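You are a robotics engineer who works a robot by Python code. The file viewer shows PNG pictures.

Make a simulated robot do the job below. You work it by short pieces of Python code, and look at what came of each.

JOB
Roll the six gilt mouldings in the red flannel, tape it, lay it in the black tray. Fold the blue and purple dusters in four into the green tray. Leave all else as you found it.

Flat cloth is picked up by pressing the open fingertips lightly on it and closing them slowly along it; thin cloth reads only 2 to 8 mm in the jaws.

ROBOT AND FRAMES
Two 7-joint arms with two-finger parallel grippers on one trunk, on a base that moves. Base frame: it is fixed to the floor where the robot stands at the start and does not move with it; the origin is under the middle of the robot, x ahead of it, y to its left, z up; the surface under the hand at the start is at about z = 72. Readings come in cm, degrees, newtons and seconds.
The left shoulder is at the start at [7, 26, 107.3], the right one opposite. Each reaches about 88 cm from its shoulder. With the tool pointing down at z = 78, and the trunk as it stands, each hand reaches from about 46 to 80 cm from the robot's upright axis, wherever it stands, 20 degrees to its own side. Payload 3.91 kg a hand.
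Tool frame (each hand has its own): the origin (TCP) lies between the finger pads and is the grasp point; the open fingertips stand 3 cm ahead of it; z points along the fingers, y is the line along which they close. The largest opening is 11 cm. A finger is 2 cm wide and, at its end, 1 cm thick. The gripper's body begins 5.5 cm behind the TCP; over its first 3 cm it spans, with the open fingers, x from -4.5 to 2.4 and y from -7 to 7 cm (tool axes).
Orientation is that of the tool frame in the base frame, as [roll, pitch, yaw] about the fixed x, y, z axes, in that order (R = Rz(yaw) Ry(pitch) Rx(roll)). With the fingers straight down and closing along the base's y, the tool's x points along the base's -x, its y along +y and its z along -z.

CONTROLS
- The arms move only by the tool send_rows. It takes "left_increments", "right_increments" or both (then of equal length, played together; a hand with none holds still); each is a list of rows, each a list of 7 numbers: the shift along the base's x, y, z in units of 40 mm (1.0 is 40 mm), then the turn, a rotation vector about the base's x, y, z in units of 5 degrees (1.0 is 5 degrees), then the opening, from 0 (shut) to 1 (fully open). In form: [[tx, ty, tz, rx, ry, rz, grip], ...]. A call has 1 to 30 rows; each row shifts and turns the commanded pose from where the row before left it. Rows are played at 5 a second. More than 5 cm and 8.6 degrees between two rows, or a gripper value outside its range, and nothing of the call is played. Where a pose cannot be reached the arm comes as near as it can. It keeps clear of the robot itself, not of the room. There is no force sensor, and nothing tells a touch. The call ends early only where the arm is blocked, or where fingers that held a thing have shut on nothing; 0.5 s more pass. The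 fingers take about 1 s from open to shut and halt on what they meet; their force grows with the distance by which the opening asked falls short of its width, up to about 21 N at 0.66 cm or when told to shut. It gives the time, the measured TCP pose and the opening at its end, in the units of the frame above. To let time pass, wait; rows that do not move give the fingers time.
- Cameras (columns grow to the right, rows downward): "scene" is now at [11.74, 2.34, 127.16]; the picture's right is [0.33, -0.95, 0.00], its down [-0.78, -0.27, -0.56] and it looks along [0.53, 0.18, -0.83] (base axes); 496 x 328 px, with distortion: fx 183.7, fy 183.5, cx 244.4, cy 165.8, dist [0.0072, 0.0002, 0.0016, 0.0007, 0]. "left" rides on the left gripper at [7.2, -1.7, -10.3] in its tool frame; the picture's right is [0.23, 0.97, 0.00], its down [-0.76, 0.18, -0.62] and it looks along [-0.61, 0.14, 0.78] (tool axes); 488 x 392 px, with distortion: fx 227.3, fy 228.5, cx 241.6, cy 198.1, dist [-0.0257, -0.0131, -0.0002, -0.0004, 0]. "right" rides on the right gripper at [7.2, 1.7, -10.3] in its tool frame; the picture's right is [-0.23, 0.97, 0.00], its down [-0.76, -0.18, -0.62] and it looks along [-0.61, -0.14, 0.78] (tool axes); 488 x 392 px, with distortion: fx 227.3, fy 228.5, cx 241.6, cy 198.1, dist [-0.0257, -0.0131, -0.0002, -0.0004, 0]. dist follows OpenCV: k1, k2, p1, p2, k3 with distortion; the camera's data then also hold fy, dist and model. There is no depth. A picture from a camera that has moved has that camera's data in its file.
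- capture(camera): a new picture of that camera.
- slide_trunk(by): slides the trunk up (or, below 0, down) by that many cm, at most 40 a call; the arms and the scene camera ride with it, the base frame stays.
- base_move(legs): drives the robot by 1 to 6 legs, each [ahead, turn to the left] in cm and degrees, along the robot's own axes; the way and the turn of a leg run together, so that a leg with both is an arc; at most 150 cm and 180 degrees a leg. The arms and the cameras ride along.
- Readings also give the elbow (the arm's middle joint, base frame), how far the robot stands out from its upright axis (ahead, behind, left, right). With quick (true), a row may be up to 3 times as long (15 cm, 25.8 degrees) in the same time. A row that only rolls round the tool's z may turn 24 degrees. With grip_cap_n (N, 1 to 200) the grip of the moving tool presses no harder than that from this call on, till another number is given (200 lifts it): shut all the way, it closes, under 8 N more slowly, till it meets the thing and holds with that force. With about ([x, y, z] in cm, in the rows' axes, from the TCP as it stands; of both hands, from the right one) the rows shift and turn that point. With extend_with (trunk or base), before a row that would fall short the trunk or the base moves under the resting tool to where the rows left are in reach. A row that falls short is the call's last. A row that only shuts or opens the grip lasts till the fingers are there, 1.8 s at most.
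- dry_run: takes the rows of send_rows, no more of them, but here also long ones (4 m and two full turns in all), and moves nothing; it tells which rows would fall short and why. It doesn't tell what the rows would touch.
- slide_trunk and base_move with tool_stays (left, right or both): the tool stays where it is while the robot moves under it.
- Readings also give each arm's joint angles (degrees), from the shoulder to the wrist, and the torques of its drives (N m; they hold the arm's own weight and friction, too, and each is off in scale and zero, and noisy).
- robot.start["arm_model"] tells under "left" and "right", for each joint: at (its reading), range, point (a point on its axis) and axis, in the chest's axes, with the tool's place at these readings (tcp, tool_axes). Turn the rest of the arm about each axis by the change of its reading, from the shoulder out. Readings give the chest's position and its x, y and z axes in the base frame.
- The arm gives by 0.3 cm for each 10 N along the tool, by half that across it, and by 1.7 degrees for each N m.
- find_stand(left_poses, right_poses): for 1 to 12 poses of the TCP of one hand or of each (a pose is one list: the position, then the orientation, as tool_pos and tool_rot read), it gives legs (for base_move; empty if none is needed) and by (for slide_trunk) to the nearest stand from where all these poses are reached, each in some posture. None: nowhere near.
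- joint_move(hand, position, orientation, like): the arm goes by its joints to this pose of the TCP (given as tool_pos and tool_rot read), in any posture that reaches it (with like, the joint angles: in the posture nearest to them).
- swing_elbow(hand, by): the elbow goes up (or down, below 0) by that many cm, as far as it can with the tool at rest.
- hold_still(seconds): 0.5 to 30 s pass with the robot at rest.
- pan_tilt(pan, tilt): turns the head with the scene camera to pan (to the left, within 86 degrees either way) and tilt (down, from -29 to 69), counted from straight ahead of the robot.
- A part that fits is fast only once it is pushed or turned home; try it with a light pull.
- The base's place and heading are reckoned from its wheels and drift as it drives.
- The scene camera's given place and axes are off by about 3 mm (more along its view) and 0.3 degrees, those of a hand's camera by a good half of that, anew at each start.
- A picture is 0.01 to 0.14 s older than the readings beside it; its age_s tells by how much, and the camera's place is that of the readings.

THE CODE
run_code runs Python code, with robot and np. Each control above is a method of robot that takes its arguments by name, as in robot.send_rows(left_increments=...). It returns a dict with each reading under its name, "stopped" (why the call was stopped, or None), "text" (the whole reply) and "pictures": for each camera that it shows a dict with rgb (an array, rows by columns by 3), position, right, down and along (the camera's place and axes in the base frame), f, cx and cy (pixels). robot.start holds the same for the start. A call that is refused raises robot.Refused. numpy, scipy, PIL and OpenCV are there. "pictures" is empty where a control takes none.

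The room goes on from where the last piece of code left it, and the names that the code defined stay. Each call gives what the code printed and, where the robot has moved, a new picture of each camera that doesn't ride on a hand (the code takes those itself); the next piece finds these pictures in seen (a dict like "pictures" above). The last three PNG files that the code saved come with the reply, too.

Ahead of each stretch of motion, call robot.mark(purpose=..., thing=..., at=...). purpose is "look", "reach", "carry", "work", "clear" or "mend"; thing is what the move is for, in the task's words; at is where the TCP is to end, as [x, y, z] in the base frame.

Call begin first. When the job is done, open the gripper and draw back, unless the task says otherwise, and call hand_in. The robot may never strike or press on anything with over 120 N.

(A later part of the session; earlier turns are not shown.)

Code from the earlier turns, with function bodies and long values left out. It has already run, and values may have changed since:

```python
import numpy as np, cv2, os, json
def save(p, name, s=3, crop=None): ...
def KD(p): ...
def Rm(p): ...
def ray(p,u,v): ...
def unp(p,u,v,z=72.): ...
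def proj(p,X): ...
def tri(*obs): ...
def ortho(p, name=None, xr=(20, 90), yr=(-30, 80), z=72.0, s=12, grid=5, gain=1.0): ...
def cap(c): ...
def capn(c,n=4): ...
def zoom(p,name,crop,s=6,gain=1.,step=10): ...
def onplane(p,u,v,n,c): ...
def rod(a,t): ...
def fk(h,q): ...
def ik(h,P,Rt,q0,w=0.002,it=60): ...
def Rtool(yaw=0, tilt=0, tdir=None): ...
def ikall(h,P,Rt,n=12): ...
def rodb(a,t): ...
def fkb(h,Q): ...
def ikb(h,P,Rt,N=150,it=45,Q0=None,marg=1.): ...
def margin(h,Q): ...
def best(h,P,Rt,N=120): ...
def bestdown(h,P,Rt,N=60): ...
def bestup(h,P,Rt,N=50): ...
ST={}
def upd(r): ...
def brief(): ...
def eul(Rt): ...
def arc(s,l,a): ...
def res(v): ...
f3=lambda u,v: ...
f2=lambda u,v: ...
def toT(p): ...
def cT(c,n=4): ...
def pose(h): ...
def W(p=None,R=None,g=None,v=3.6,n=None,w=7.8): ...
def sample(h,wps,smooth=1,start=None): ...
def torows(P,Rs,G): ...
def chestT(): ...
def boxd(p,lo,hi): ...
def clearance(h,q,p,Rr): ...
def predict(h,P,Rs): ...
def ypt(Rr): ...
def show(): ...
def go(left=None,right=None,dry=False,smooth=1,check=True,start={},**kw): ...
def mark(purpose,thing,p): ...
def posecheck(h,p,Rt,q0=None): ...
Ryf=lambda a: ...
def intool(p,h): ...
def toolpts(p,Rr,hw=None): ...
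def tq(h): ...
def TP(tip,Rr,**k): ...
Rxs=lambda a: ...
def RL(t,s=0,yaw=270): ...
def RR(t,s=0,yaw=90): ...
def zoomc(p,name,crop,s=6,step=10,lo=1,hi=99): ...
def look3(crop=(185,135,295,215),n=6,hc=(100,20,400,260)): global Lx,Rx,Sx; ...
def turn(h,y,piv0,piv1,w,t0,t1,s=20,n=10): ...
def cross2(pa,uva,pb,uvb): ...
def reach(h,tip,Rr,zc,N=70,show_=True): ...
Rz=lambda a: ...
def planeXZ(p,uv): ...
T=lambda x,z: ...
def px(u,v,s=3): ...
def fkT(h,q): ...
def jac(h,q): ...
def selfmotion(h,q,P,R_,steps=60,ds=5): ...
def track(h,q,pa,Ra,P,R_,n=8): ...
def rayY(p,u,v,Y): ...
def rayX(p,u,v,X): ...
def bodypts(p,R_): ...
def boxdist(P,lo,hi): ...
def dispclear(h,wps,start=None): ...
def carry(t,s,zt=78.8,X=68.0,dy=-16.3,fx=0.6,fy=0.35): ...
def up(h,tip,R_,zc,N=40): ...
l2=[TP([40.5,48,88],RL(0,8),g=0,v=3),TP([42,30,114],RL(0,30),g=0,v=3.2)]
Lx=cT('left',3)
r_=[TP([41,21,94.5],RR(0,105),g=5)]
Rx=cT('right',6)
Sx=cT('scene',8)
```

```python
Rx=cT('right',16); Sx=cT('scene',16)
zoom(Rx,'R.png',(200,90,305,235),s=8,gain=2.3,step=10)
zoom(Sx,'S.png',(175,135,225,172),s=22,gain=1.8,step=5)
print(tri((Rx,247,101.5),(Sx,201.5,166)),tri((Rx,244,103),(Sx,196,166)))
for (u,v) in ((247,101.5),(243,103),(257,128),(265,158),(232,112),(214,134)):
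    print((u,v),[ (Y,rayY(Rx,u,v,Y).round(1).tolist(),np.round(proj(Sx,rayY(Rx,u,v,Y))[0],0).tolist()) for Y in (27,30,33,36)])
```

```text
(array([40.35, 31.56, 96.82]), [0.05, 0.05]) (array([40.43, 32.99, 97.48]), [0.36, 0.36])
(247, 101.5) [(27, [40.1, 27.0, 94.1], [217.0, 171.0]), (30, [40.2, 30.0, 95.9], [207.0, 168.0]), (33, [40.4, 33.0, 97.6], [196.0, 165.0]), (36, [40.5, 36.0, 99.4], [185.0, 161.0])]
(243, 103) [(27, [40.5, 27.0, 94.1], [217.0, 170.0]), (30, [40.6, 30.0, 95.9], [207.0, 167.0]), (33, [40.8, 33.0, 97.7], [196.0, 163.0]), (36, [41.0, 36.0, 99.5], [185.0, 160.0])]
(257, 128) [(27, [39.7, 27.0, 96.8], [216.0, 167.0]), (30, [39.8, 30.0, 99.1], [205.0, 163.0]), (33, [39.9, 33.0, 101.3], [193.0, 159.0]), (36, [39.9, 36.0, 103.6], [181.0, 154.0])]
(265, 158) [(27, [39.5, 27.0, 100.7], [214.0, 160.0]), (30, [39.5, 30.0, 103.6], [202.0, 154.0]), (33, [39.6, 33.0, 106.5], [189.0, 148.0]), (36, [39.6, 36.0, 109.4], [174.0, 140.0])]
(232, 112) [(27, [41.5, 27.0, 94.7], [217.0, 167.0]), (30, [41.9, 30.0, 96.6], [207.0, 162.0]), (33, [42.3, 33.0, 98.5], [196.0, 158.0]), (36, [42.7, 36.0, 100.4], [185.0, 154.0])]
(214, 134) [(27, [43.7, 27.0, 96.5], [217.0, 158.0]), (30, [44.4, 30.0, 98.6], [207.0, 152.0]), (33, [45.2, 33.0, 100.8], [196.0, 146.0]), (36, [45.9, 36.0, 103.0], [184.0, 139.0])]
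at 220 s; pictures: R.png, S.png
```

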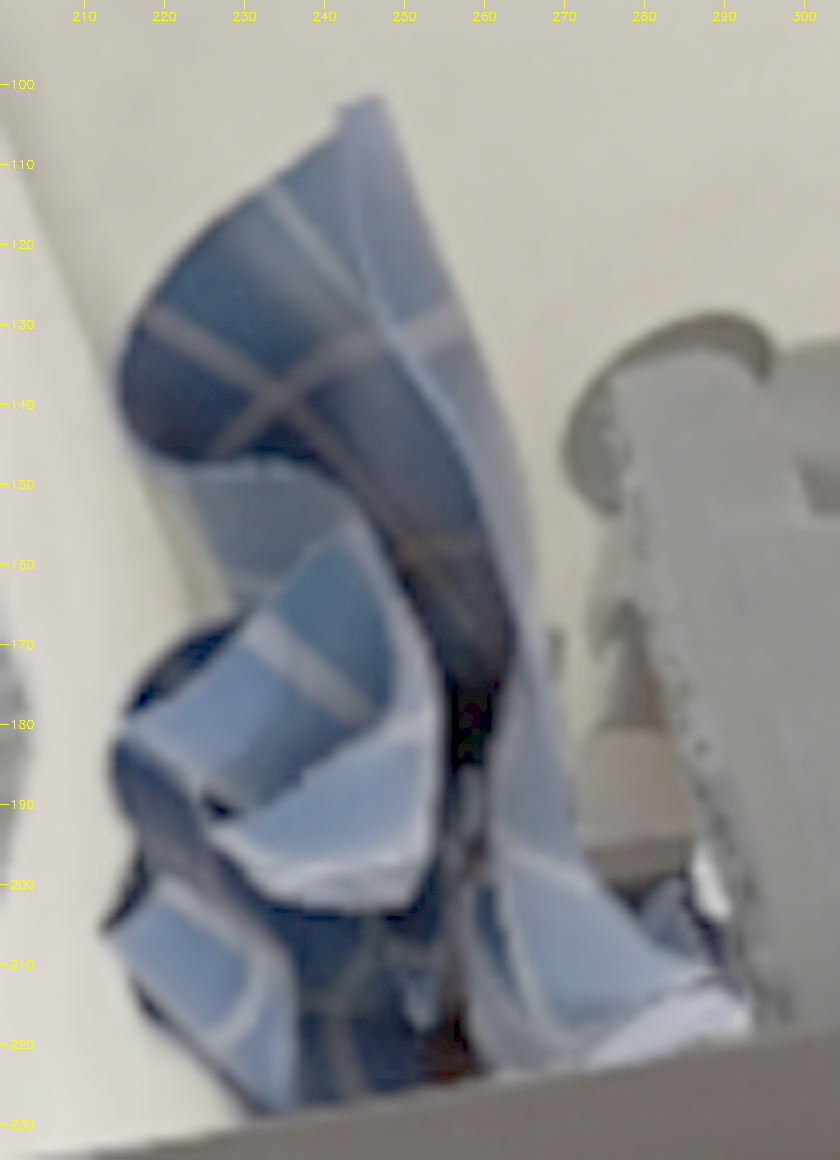

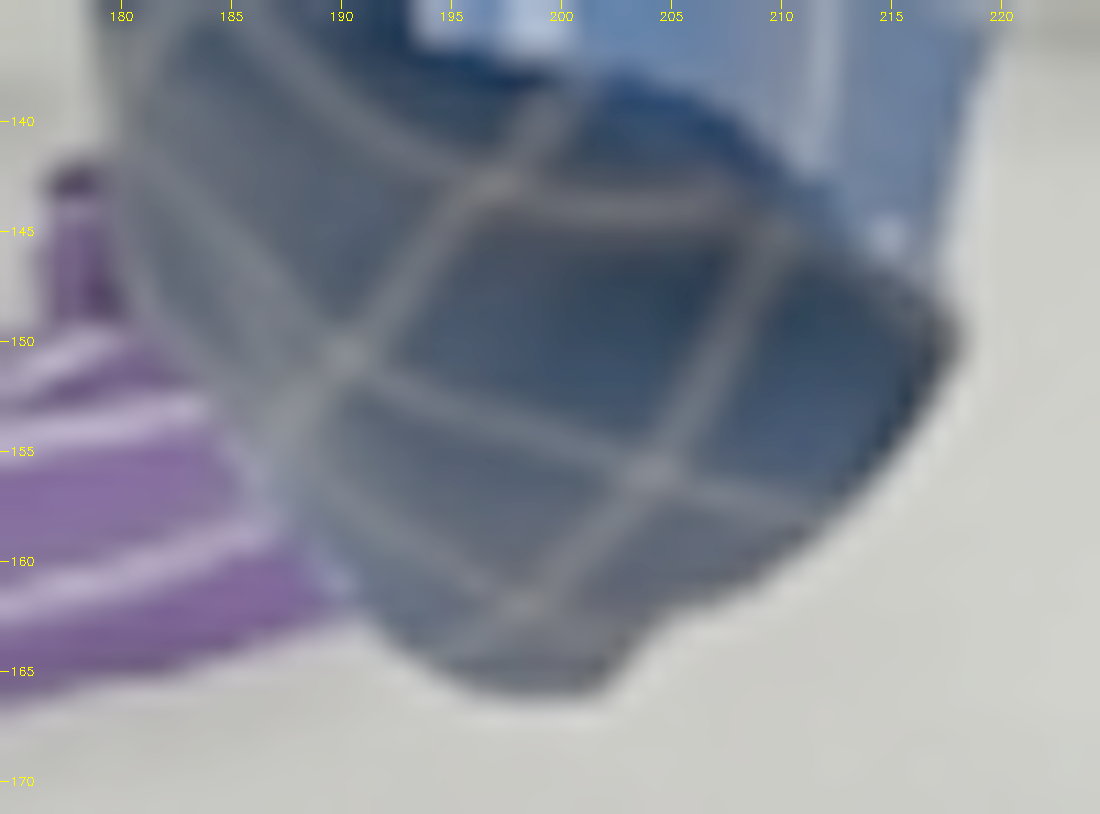

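```python
Rg=RR(0,112); g1=np.array([40.6,33.2,98.9])
r=go(None,[TP(g1-5*Rg[:,2],Rg,g=5,v=3),TP(g1,Rg,g=5,v=2)])
Rx=cT('right',3); zoom(Rx,'R0.png',(160,80,320,240),s=5,gain=2.3)
r=go(None,[TP(g1+[-0.2,0,0],Rg,g=0,n=4),TP(g1+[-0.2,0,0],Rg,g=0,n=1)])
Rx=cT('right',4); Sx=cT('scene',6)
zoom(Rx,'R.png',(160,80,320,240),s=5,gain=2.3)
zoom(Sx,'S.png',(168,95,260,190),s=9,gain=1.6,step=5)
```

```text
t 221.6 stopped None chest z 123.21
  left [ 41.98  31.44 116.54] yaw/tilt/dir (270.1, 29.9, -90) w 0.52 q [119, 40, -98, 118, -57, 27, 94] tq [19.65, -3.98, 7.79, -2.62, 0.72] {}
  right [40.58 30.43 97.71] yaw/tilt/dir (90.2, 112.1, 90) w 5.11 q [44, 16, -84, 86, 11, 36, 53] tq [15.81, -2.37, 8.2, 6.53, 1.61] {}
t 222.8 stopped None chest z 123.22
  left [ 41.97  31.47 116.56] yaw/tilt/dir (270.1, 29.9, -90) w 0.52 q [119, 40, -98, 118, -57, 27, 94] tq [19.36, -3.29, 7.62, -2.57, 0.83] {}
  right [40.49 30.42 97.84] yaw/tilt/dir (89.6, 112.1, 90) w 0.18 q [44, 16, -84, 87, 11, 35, 52] tq [14.74, -2.72, 7.8, 6.19, 1.55] {}
at 223 s; pictures: scene, R0.png, R.png, S.png
```

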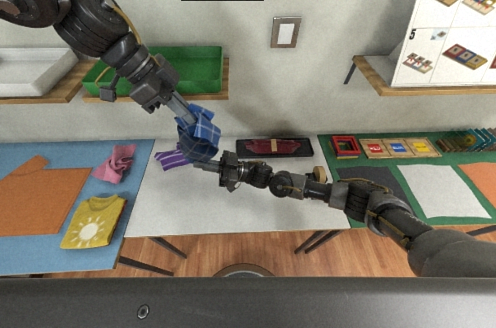

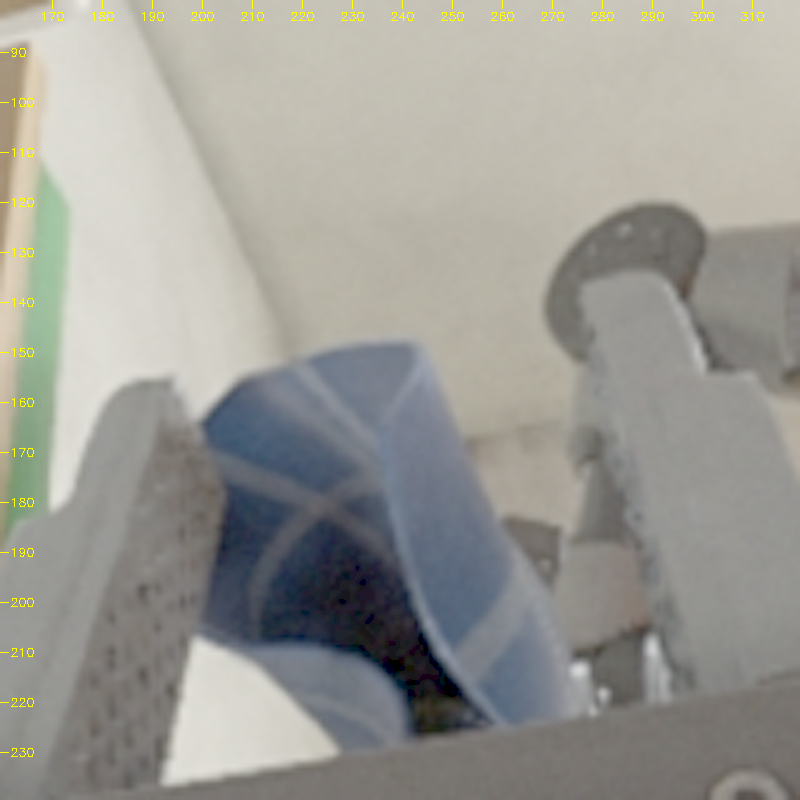

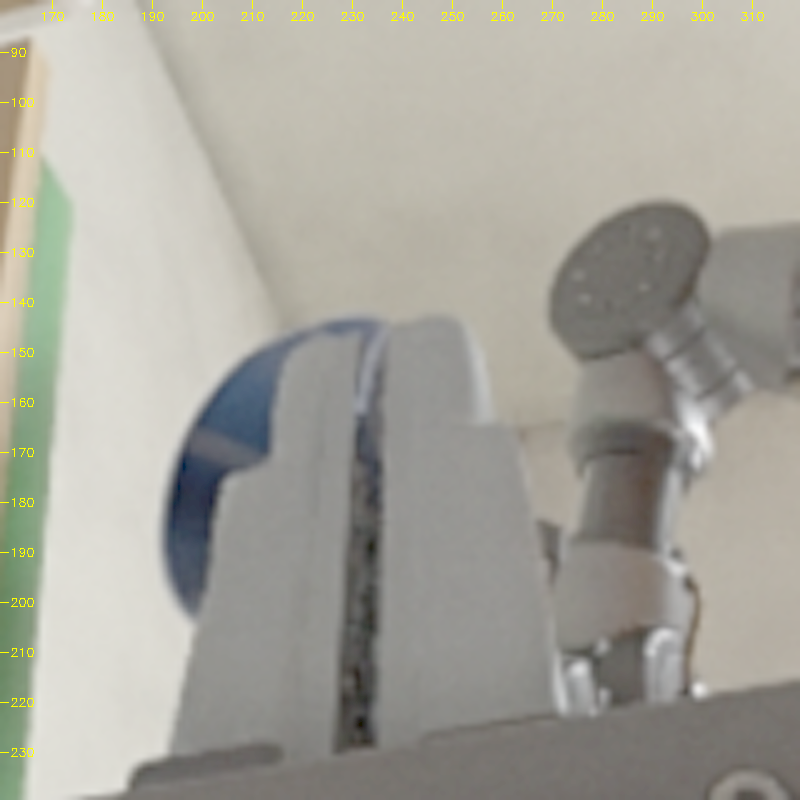

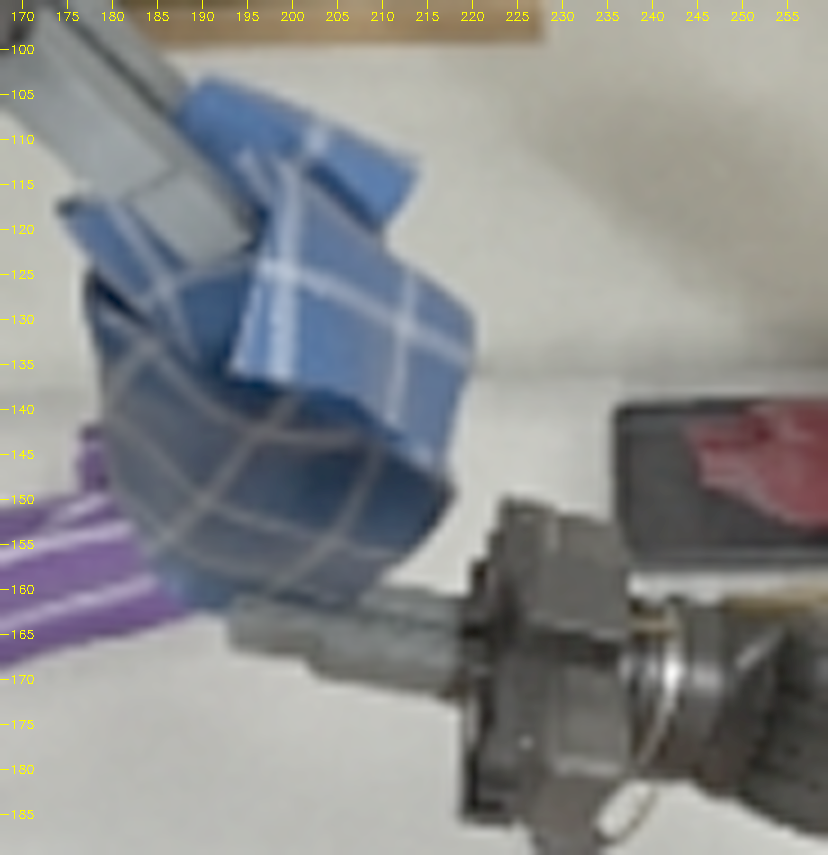

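```python
mark('work','blue duster (hang it from one corner)',[42,19,117])
l=[TP([42,32,110.5],RL(0,40),g=0,n=5),TP([42,34,104],RL(0,55),g=0,n=6)]
r_=[TP([41,25,101],RR(0,78),g=0,n=5),TP([42,22,106.5],RR(0,40),g=0,n=6)]
l2=[TP([42,34,104],RL(0,55),g=5,n=2),TP([42,42,101],RL(0,65),g=5,n=3),TP([42,44,90],RL(0,82),g=5,n=4)]
r2=[TP([42,22,106.5],RR(0,40),g=0,n=2),TP([42,19,114],RR(0,8),g=0,n=7)]
go(l+l2,r_+r2,dry=True)
a=sample('left',l); b=sample('right',r_)
print([round(float(np.linalg.norm((p+3*R_[:,2])-(q+3*S_[:,2]))),1) for p,R_,q,S_ in zip(a[0],a[1],b[0],b[1])])
```

```text
rows {'left': 20, 'right': 20}
 pred left err 0.0 margin 22 {'shelfL': 6.0, 'tray': 7.4} q [61, 63, -104, 90, 3, 57, 52]
 pred right err 0.0 margin 12 {'shelfL': 7.3} q [123, 6, -98, 97, -72, 32, 95]
every row is in reach
[15.4, 14.0, 12.9, 12.1, 11.7, 11.5, 10.8, 10.2, 10.0, 10.3, 11.1, 12.3]
at 223 s; pictures: scene
```

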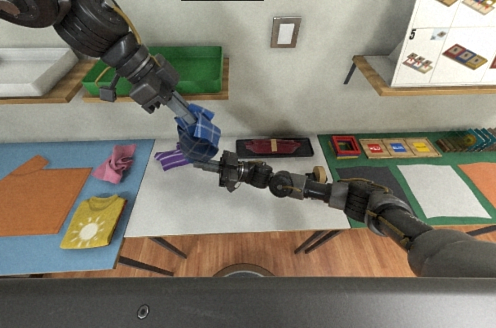

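```python
l2=[TP([42,34,104],RL(0,55),g=5,n=2),TP([42,42,101],RL(0,65),g=5,n=3),TP([42,41,90],RL(0,76),g=5,n=4)]
r=go(l,r_)
r=go(l2,r2)
r=robot.hold_still(seconds=0.5); upd(r)
Lx=cT('left',6); Sx=cT('scene',8); Rx=cT('right',3)
save(Lx,'L.png',3); save(Rx,'R.png',2)
zoom(Sx,'S.png',(190,95,290,225),s=8,gain=1.5,step=10)
```

```text
t 225.8 stopped None chest z 123.22
  left [ 42.04  36.52 105.71] yaw/tilt/dir (270.0, 55.0, -90) w 0.55 q [94, 60, -99, 120, -33, 22, 71] tq [17.36, -1.74, 7.45, 0.17, 1.19] {}
  right [ 41.92  20.06 108.84] yaw/tilt/dir (90.1, 39.4, 90) w 0.18 q [100, 24, -91, 112, -49, 9, 93] tq [17.95, 0.39, 10.02, -0.44, 1.49] {}
t 228.8 stopped None chest z 123.24
  left [41.92 43.83 90.74] yaw/tilt/dir (269.9, 76.0, -90) w 4.96 q [65, 63, -104, 97, -5, 46, 49] tq [15.99, 5.73, 7.36, 1.63, 1.1] {}
  right [ 42.11  18.64 117.  ] yaw/tilt/dir (90.2, 8.5, 90) w 0.18 q [124, 6, -99, 97, -70, 32, 95] tq [16.04, 3.02, 7.63, -2.68, 0.35] {}
at 231 s; pictures: scene, L.png, R.png, S.png
```

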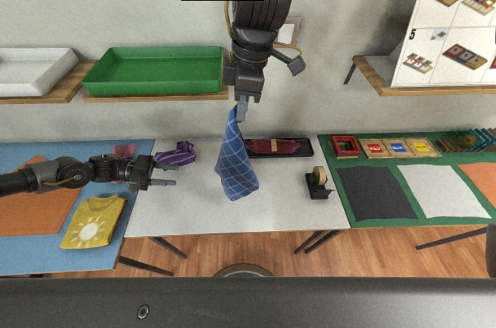

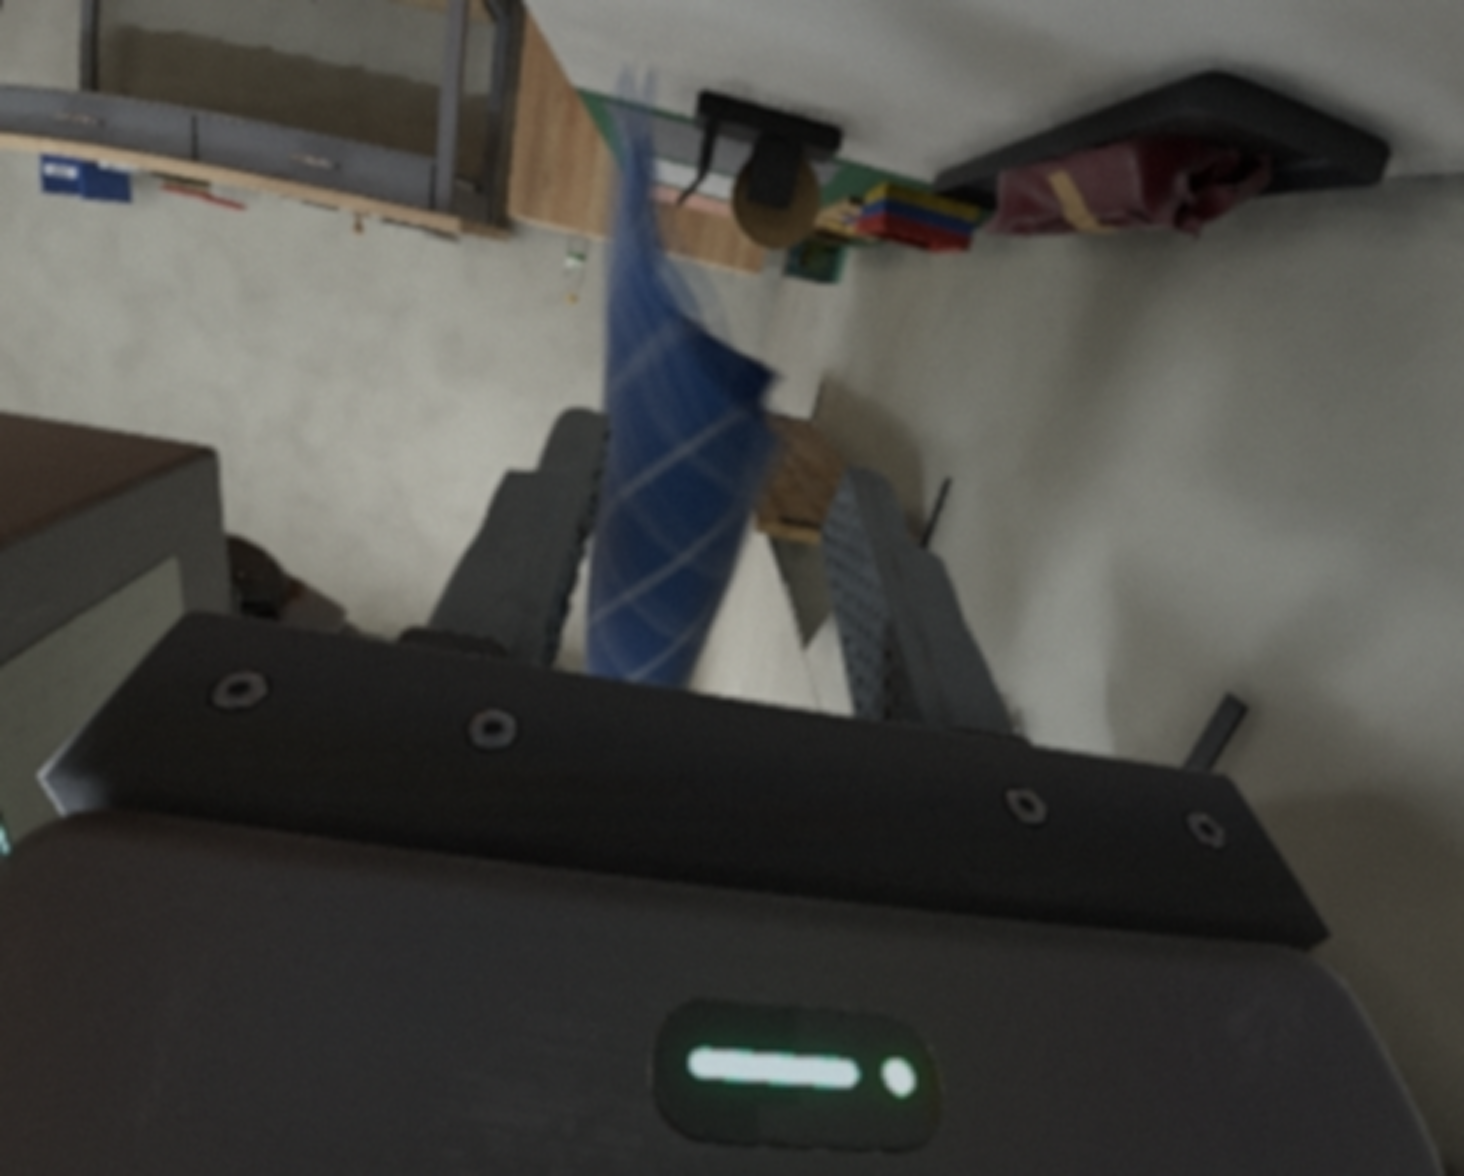

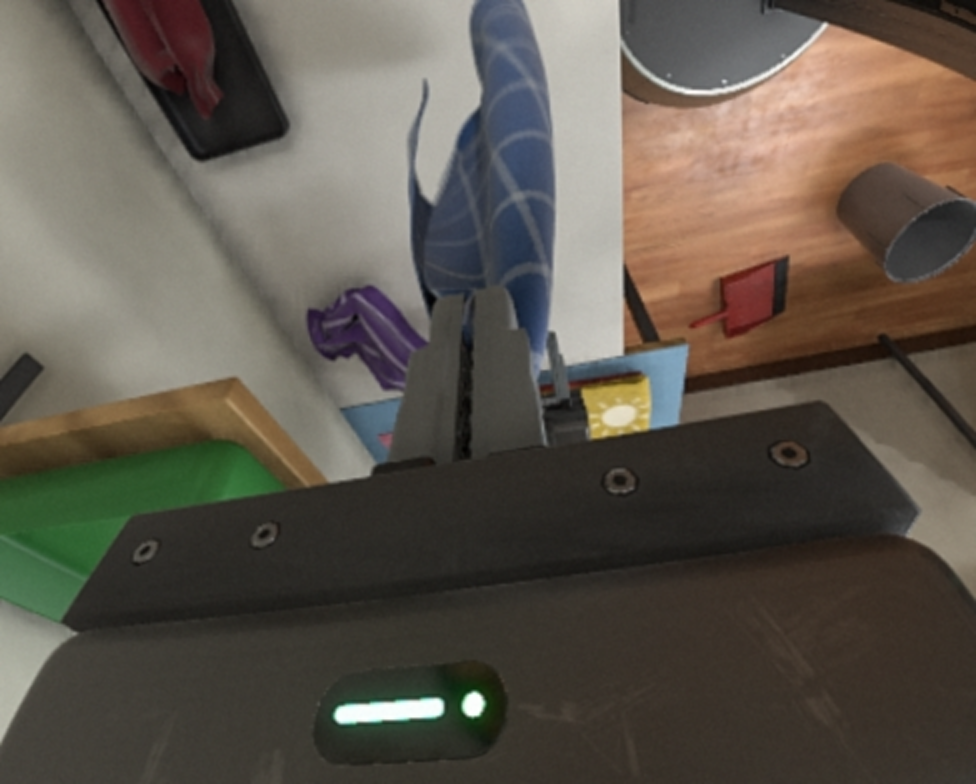

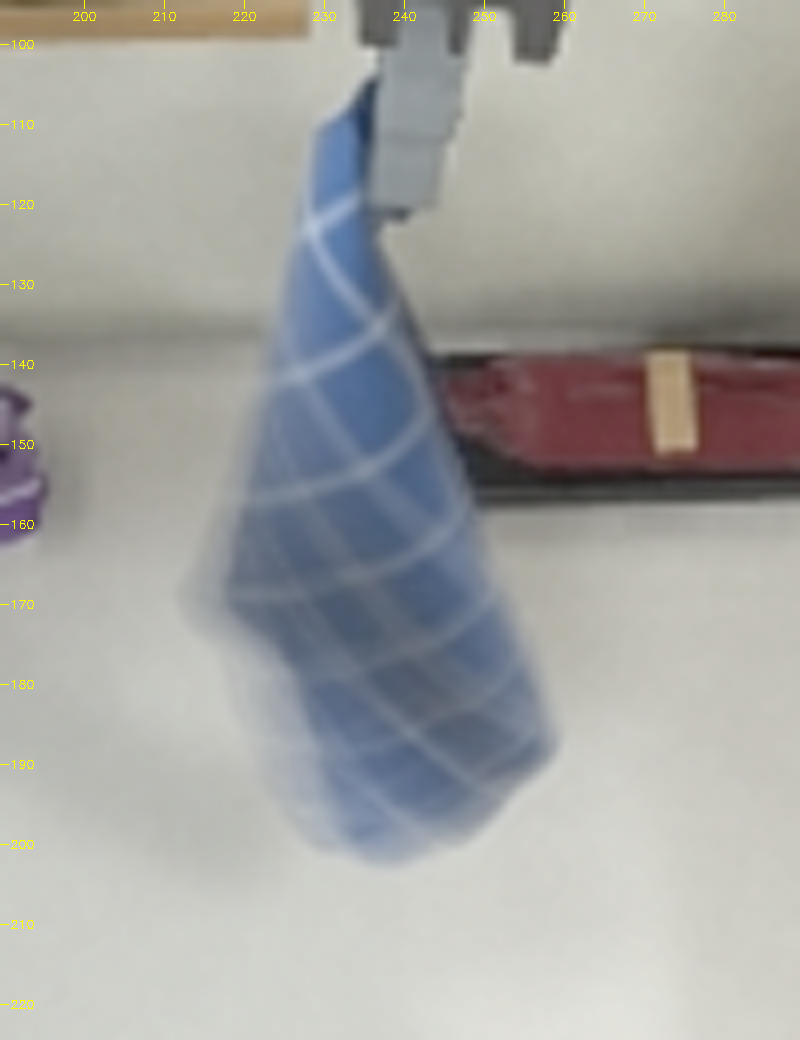

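```python
r=robot.hold_still(seconds=1.0); upd(r)
a=cT('left',1); b=cT('left',1); print(np.abs(a['rgb'].astype(float)-b['rgb']).mean())
Lx=cT('left',6); Sx=cT('scene',8); Rx=cT('right',6)
zoom(Lx,'L.png',(170,10,300,235),s=5,gain=2.3); zoom(Rx,'R.png',(180,0,300,190),s=6,gain=1.6)
zoom(Sx,'S.png',(200,95,280,215),s=9,gain=1.5,step=10)
```

```text
5.814798357867737
at 235 s; pictures: scene, L.png, R.png, S.png
```

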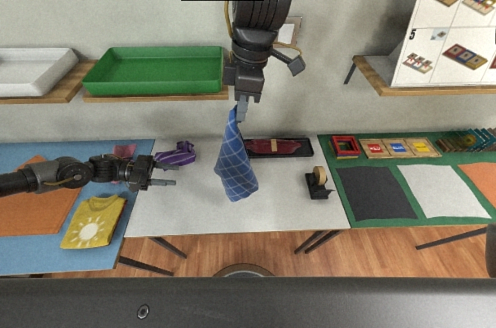

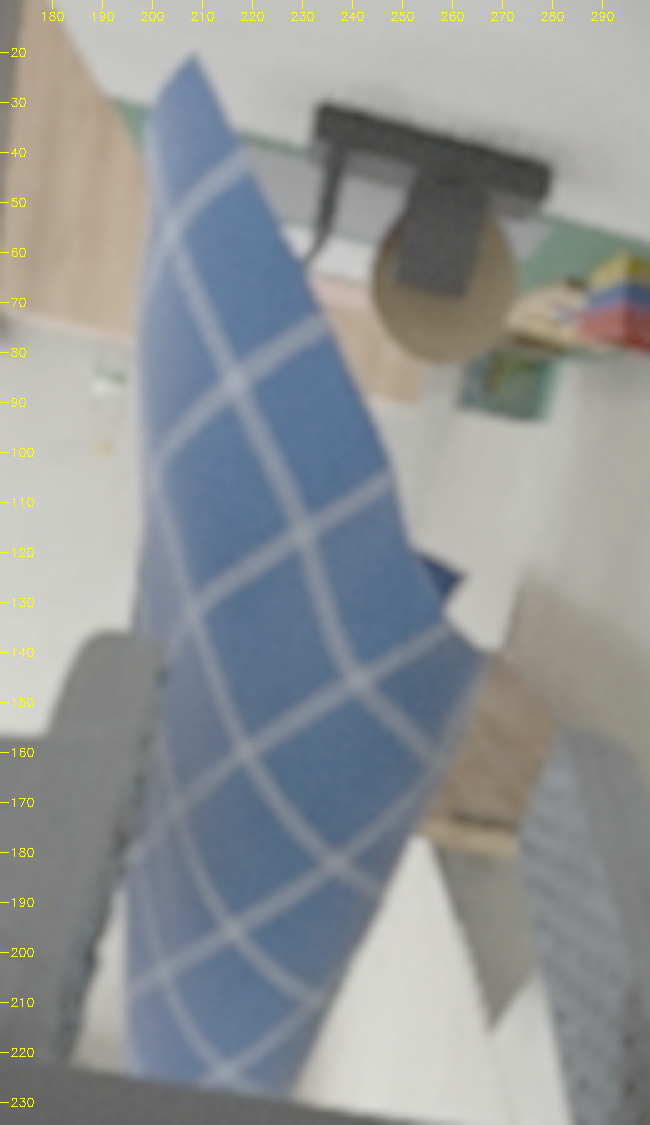

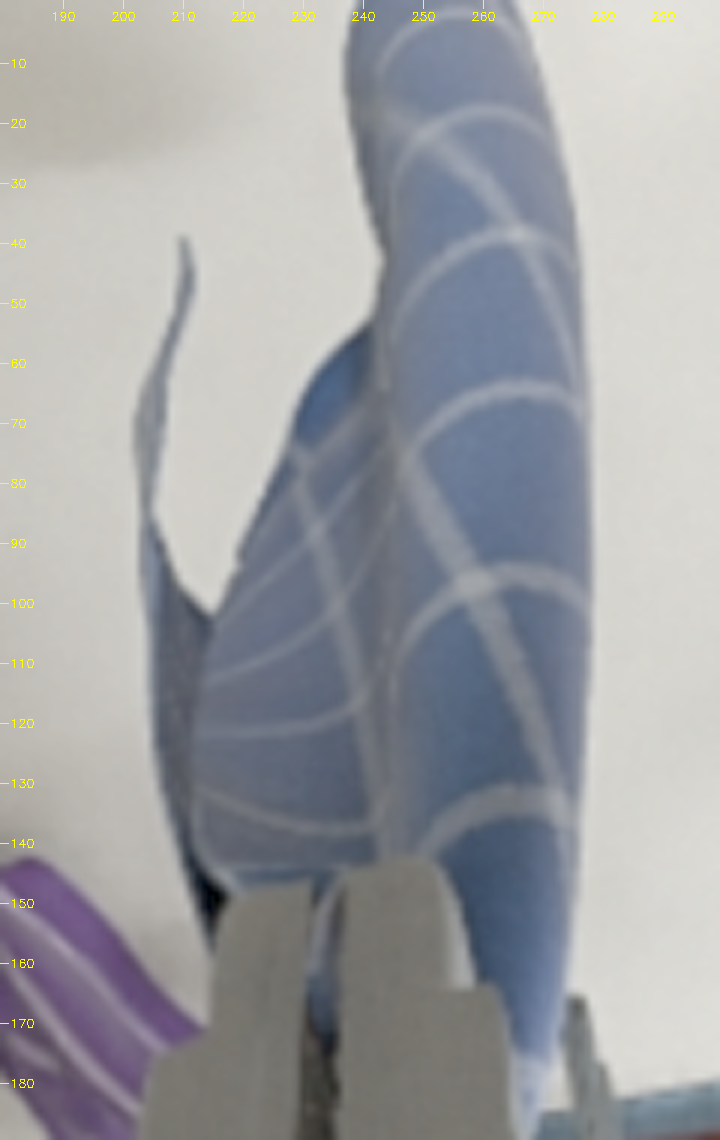

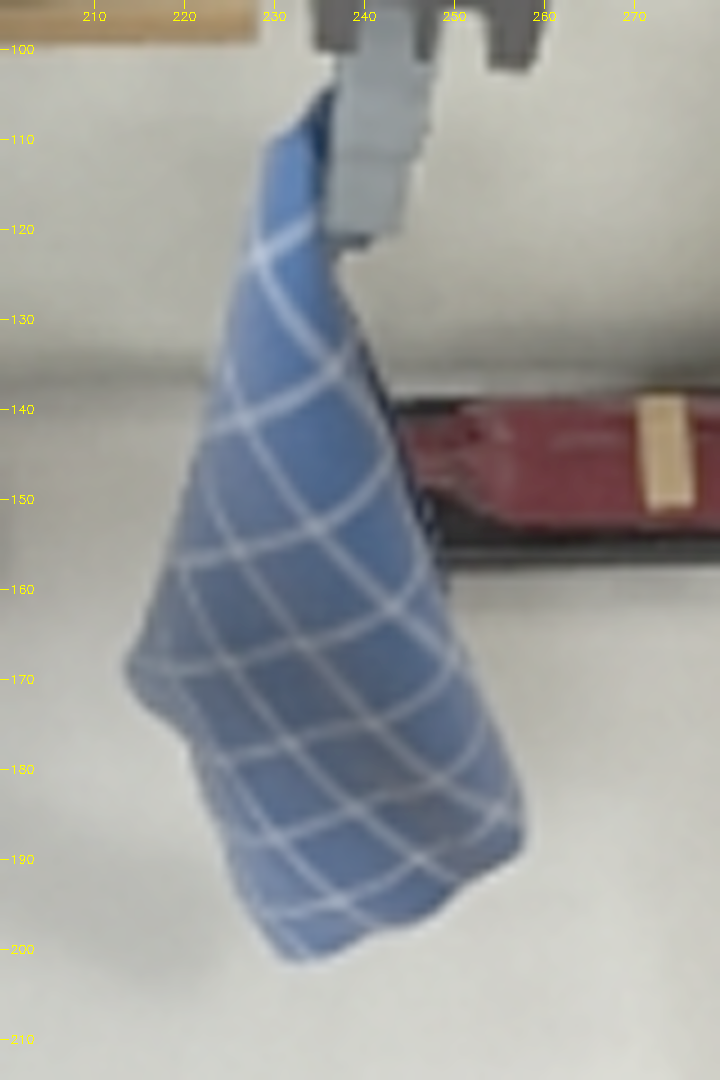

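```python
print('B',tri((Rx,210,38.5),(Lx,262.5,125)))
print('C',tri((Sx,233,201),(Lx,208,20.5)))
print('bend',tri((Sx,213.5,169),(Lx,266,140)))
print('cross',tri((Sx,229.5,188),(Lx,217,86)),tri((Sx,224,179),(Lx,230,116.5)))
print(ST["right joints allow a turn about the tool's z of"])
r_=[TP([42,19,114],RR(0,8,yaw=90+a),g=0,w=15) for a in (60,120,185)]
go(None,r_,dry=True)
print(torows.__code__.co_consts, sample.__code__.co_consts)
```

```text
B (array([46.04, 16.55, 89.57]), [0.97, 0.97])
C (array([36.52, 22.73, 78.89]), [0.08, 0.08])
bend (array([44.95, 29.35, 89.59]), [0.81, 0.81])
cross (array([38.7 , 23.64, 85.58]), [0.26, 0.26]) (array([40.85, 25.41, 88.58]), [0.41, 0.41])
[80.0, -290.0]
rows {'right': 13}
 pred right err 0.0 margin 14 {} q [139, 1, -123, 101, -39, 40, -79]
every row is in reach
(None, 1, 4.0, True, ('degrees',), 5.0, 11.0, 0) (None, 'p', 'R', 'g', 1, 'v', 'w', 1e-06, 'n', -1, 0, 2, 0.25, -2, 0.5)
at 235 s; pictures: scene
```

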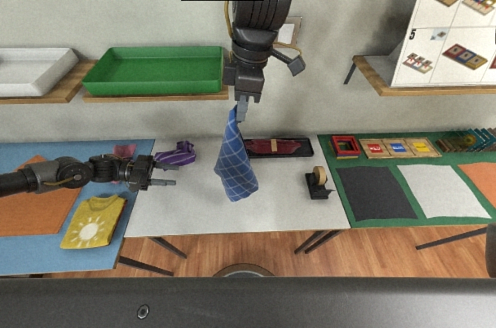

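```python
mark('work','blue duster (turn its free corner to the left hand)',[42,18.6,117])
ang=180*(0.5-0.5*np.cos(np.linspace(0,np.pi,17)))[1:]
r_=[TP([42,19,114],RR(0,8,yaw=90+a),g=0,w=20,n=1) for a in ang]
l=[TP([42,41,90],RL(0,76),g=5,n=6),TP([39,37,89],RL(0,82),g=4.5,n=10)]
r=go(l,r_,smooth=0)
r=robot.hold_still(seconds=1.5); upd(r)
```

```text
t 239.3 stopped None chest z 123.29
  left [39.01 39.95 89.46] yaw/tilt/dir (269.9, 82.0, -91) w 4.66 q [59, 60, -104, 100, 4, 44, 50] tq [15.6, 6.13, 6.51, 2.24, 1.05] {}
  right [ 42.    18.51 116.99] yaw/tilt/dir (269.7, 8.2, 90) w 0.18 q [138, 2, -121, 101, -41, 40, -75] tq [15.91, 4.4, 5.67, -4.05, 0.25] {}
at 241 s; pictures: scene
```

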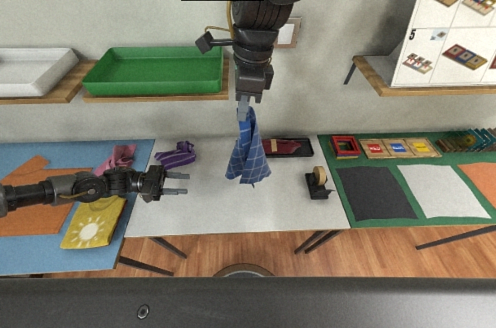

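```python
Lx=cT('left',6); Sx=cT('scene',8); Rx=cT('right',6)
zoom(Lx,'L.png',(150,0,320,235),s=5,gain=2.3); zoom(Rx,'R.png',(170,0,320,190),s=6,gain=1.6)
zoom(Sx,'S.png',(185,95,290,215),s=9,gain=1.5,step=10)
```

```text
at 243 s; pictures: L.png, R.png, S.png
```

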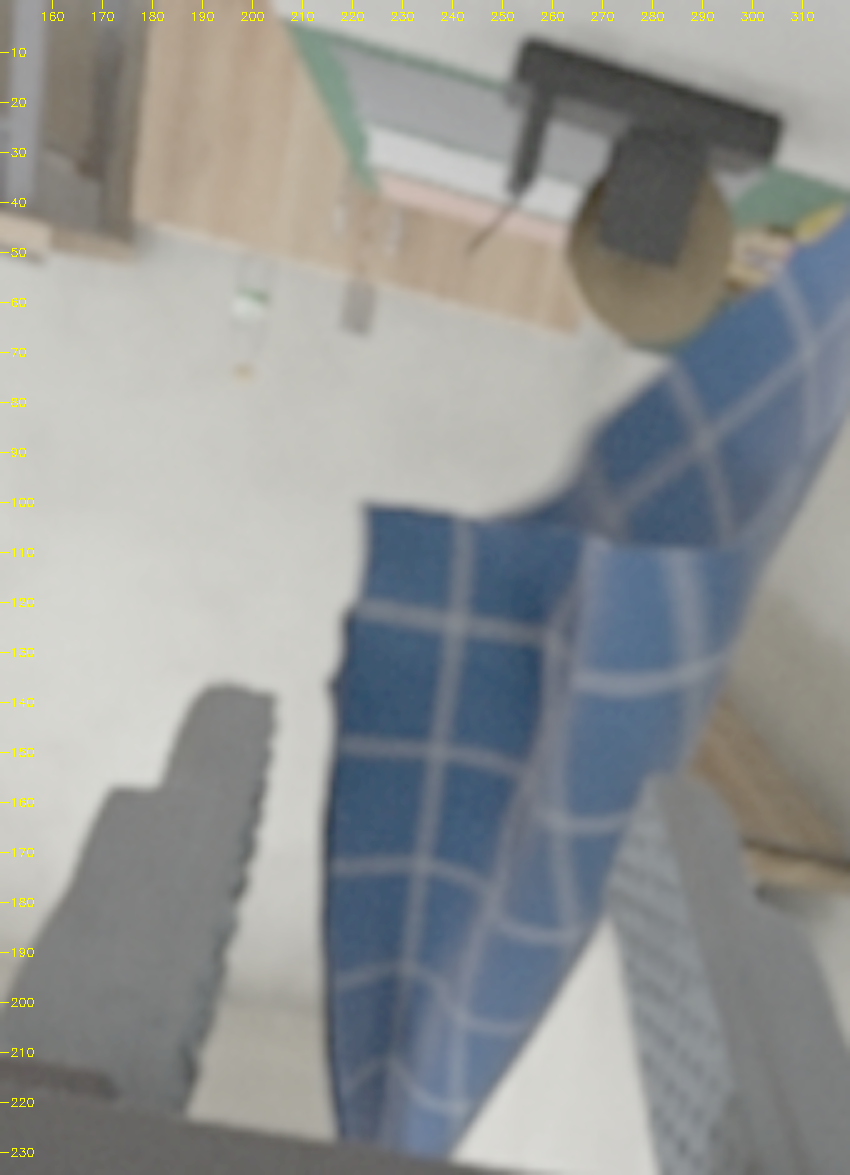

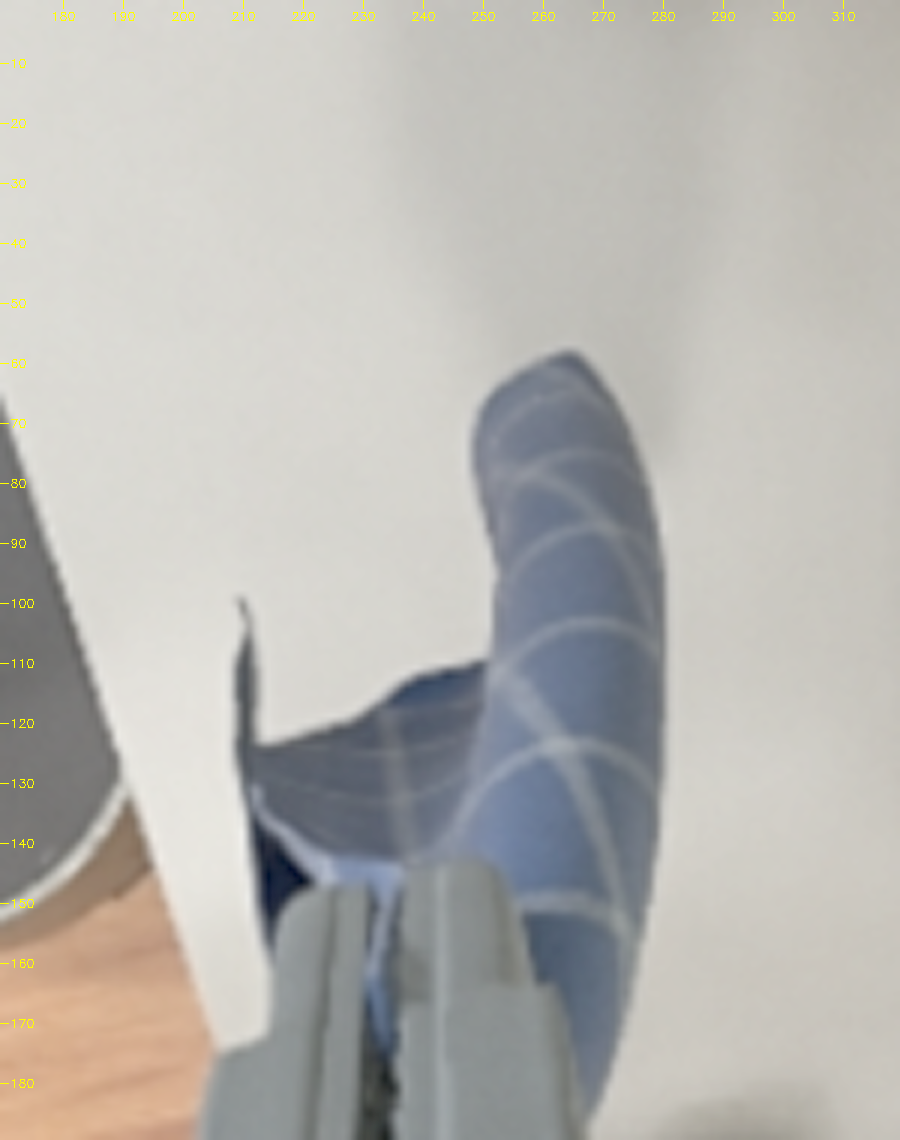

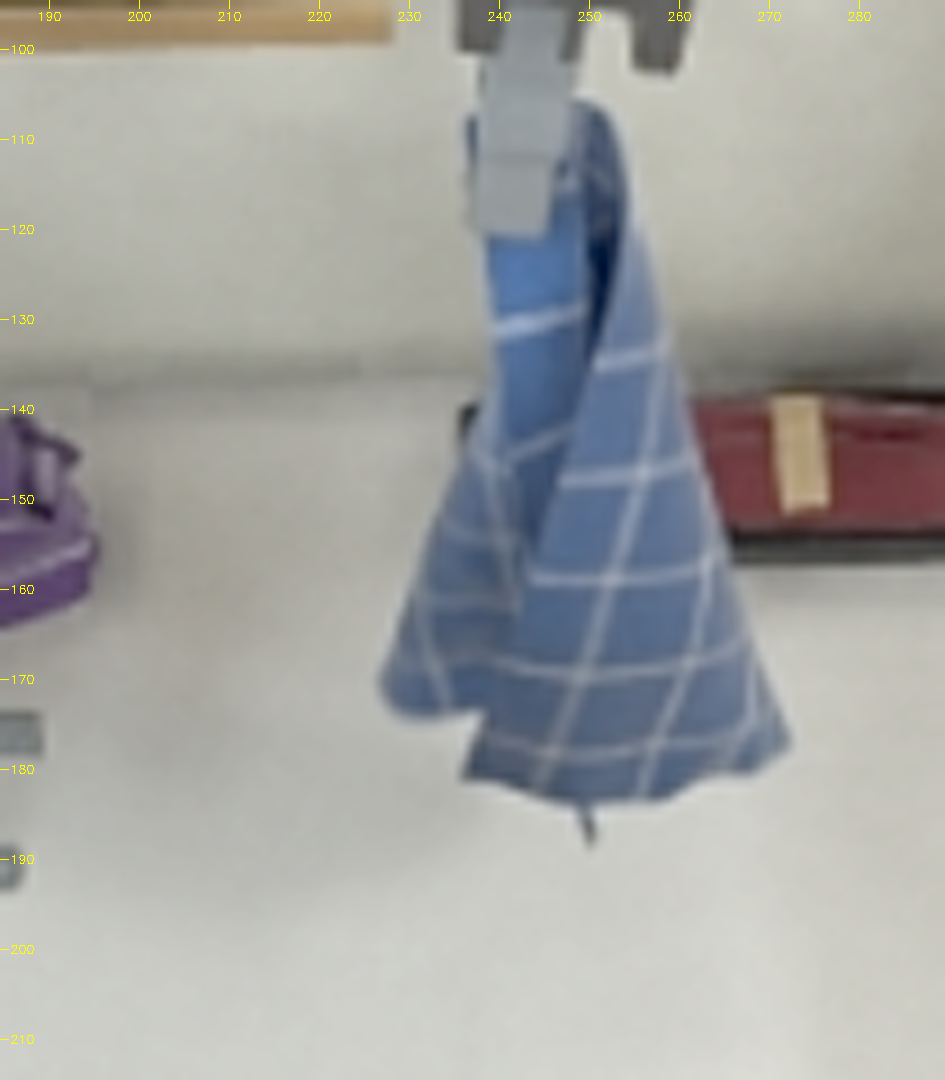

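```python
B,e=tri((Sx,236,181),(Rx,210,99)); print('B',B,e,proj(Lx,B))
print(tri((Sx,236,181),(Lx,216,136)))
D,e=tri((Lx,222,100),(Rx,212,124)); print('D',D,e,proj(Sx,D))
print('bend',tri((Sx,227,171),(Rx,263,59)))
print('inner cross',tri((Lx,242,103),(Rx,233,117)))
print('C',tri((Sx,250,188.5),(Lx,325,35)))
for (u,v) in ((238.5,173.5),(241,165),(244.5,183),(245.5,178.2),(257,183.5)):
    print((u,v),rayX(Sx,u,v,B[0]).round(1))
```

```text
B [37.12 21.06 92.59] [0.04, 0.04] [[217.99 138.  ]]
(array([36.97, 21.07, 92.47]), [0.18, 0.18])
D [36.11 16.77 88.54] [0.54, 0.54] [[249.44 189.31]]
bend (array([45.93, 24.51, 85.24]), [0.18, 0.18])
inner cross (array([39.39, 17.05, 88.14]), [0.07, 0.07])
C (array([45.57, 16.35, 76.63]), [2.56, 2.56])
(238.5, 173.5) [37.1 20.2 97. ]
(241, 165) [ 37.1  19.4 101.3]
(244.5, 183) [37.1 18.4 91.1]
(245.5, 178.2) [37.1 18.1 94.1]
(257, 183.5) [37.1 14.3 90.5]
at 243 s; pictures: none, as the robot has not moved
```

```python
mark('reach','blue duster (second corner)',[37.1,21.6,93.8])
Rg=RL(0,75); g2=np.array([37.1,18.7,93.0])
r=go([TP(g2-6*Rg[:,2],Rg,g=4,v=3.2),TP(g2,Rg,g=4,v=2)],None)
Lx=cT('left',3); zoom(Lx,'L0.png',(160,60,320,240),s=5,gain=2.3)
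r=go([TP(g2,Rg,g=0,n=4),TP(g2,Rg,g=0,n=1)],None)
Lx=cT('left',4); Sx=cT('scene',6)
zoom(Lx,'L.png',(160,60,320,240),s=5,gain=2.3)
zoom(Sx,'S.png',(185,95,290,215),s=7,gain=1.5,step=10)
```

```text
t 244.7 stopped None chest z 123.29
  left [37.13 21.54 93.74] yaw/tilt/dir (270.1, 74.9, -90) w 4.07 q [64, 43, -103, 116, -2, 8, 56] tq [17.91, 2.23, 7.09, 3.34, 1.37] {}
  right [ 42.03  18.4  116.94] yaw/tilt/dir (270.1, 8.2, 90) w 0.18 q [138, 2, -121, 101, -41, 40, -75] tq [15.88, 4.39, 5.48, -4.06, 0.31] {}
t 247.5 stopped None chest z 123.29
  left [37.09 21.63 93.79] yaw/tilt/dir (270.1, 74.9, -90) w 0.18 q [64, 43, -102, 116, -2, 8, 56] tq [17.7, 2.52, 7.35, 3.45, 1.32] {}
  right [ 42.02  18.43 116.97] yaw/tilt/dir (270.1, 8.2, 90) w 0.18 q [138, 2, -121, 101, -41, 40, -75] tq [15.74, 4.03, 5.82, -4.32, 0.3] {}
at 248 s; pictures: scene, L0.png, L.png, S.png
```

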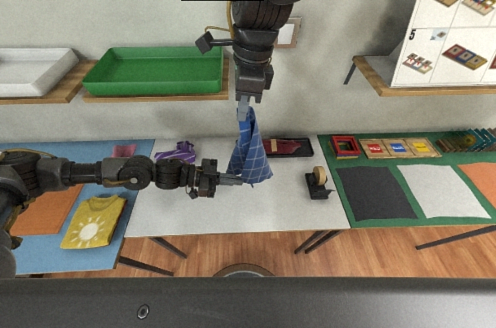

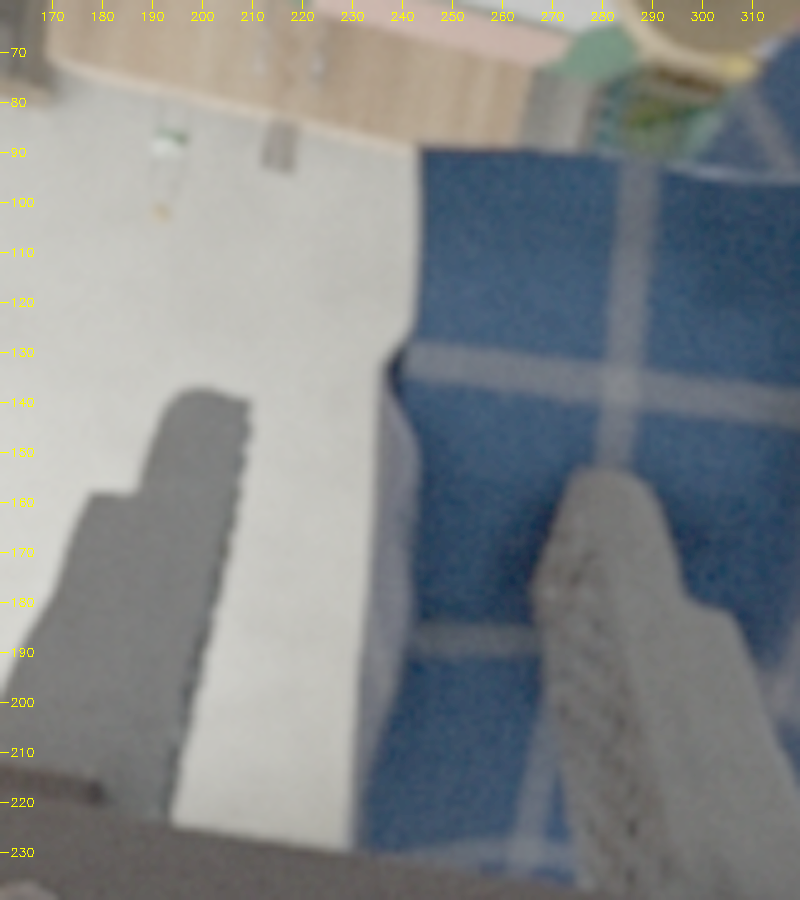

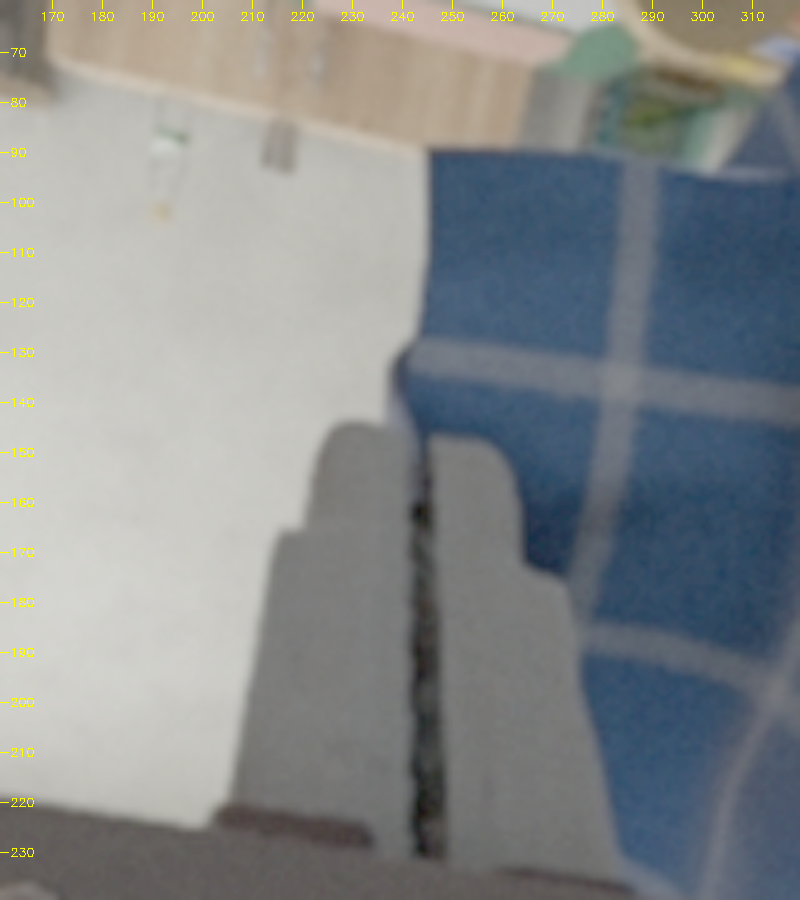

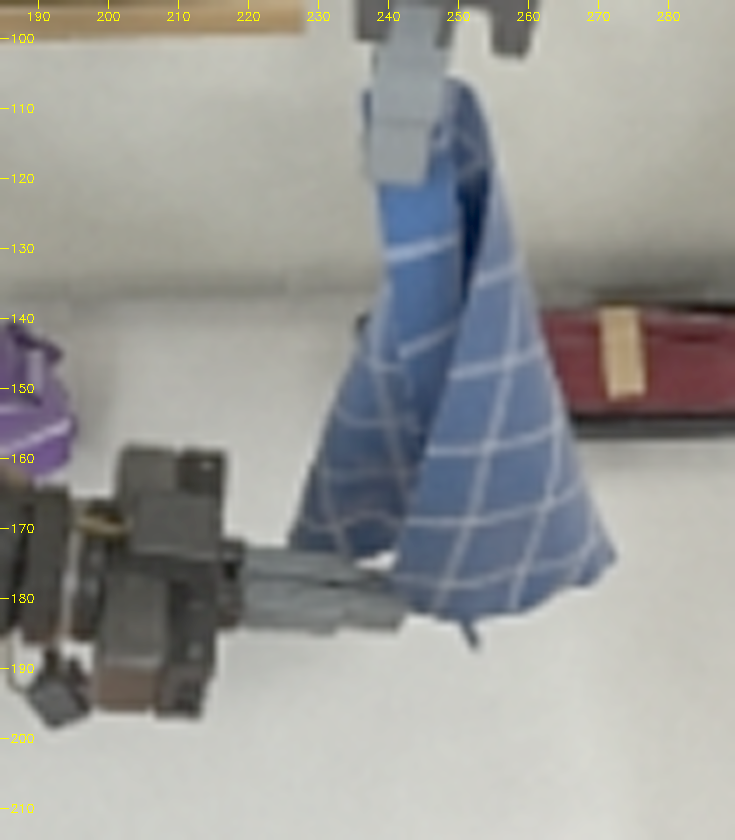

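```python
mark('work','blue duster (spread it between the hands)',[40,30,108])
N=23
ss=np.linspace(0,1,N+1)[1:]
l=[];r_=[]
for s in ss:
    e=0.5-0.5*np.cos(np.pi*s)
    pl=np.array([37.1,18.7,93.0])+np.array([2.9*e,10.8*np.sin(np.pi/2*e)**1.0,12*e**1.5])
    pr=np.array([42,19,114.0])+np.array([-2*e,-12.5*e,-9*e])
    l.append(TP(pl,RL(0,75-60*e),g=0,n=1,w=8.5)); r_.append(TP(pr,RR(0,8-3*e,yaw=270-180*s),g=0,n=1,w=8.5))
print([round(float(np.linalg.norm((a['p']+3*a['R'][:,2])-(b['p']+3*b['R'][:,2]))),1) for a,b in zip(l,r_)])
go(l,r_,dry=True,smooth=0)
```

```text
[21.5, 21.4, 21.1, 20.7, 20.2, 19.7, 19.3, 18.8, 18.5, 18.4, 18.4, 18.6, 18.9, 19.4, 20.0, 20.5, 21.1, 21.6, 22.1, 22.5, 22.8, 22.9, 23.0]
rows {'left': 23, 'right': 23}
 pred left err 0.0 margin 17 {} q [116, 29, -105, 123, -60, 16, 99]
 pred right err 0.0 margin 22 {} q [122, 20, -112, 118, -62, 21, 96]
every row is in reach
at 248 s; pictures: scene
```

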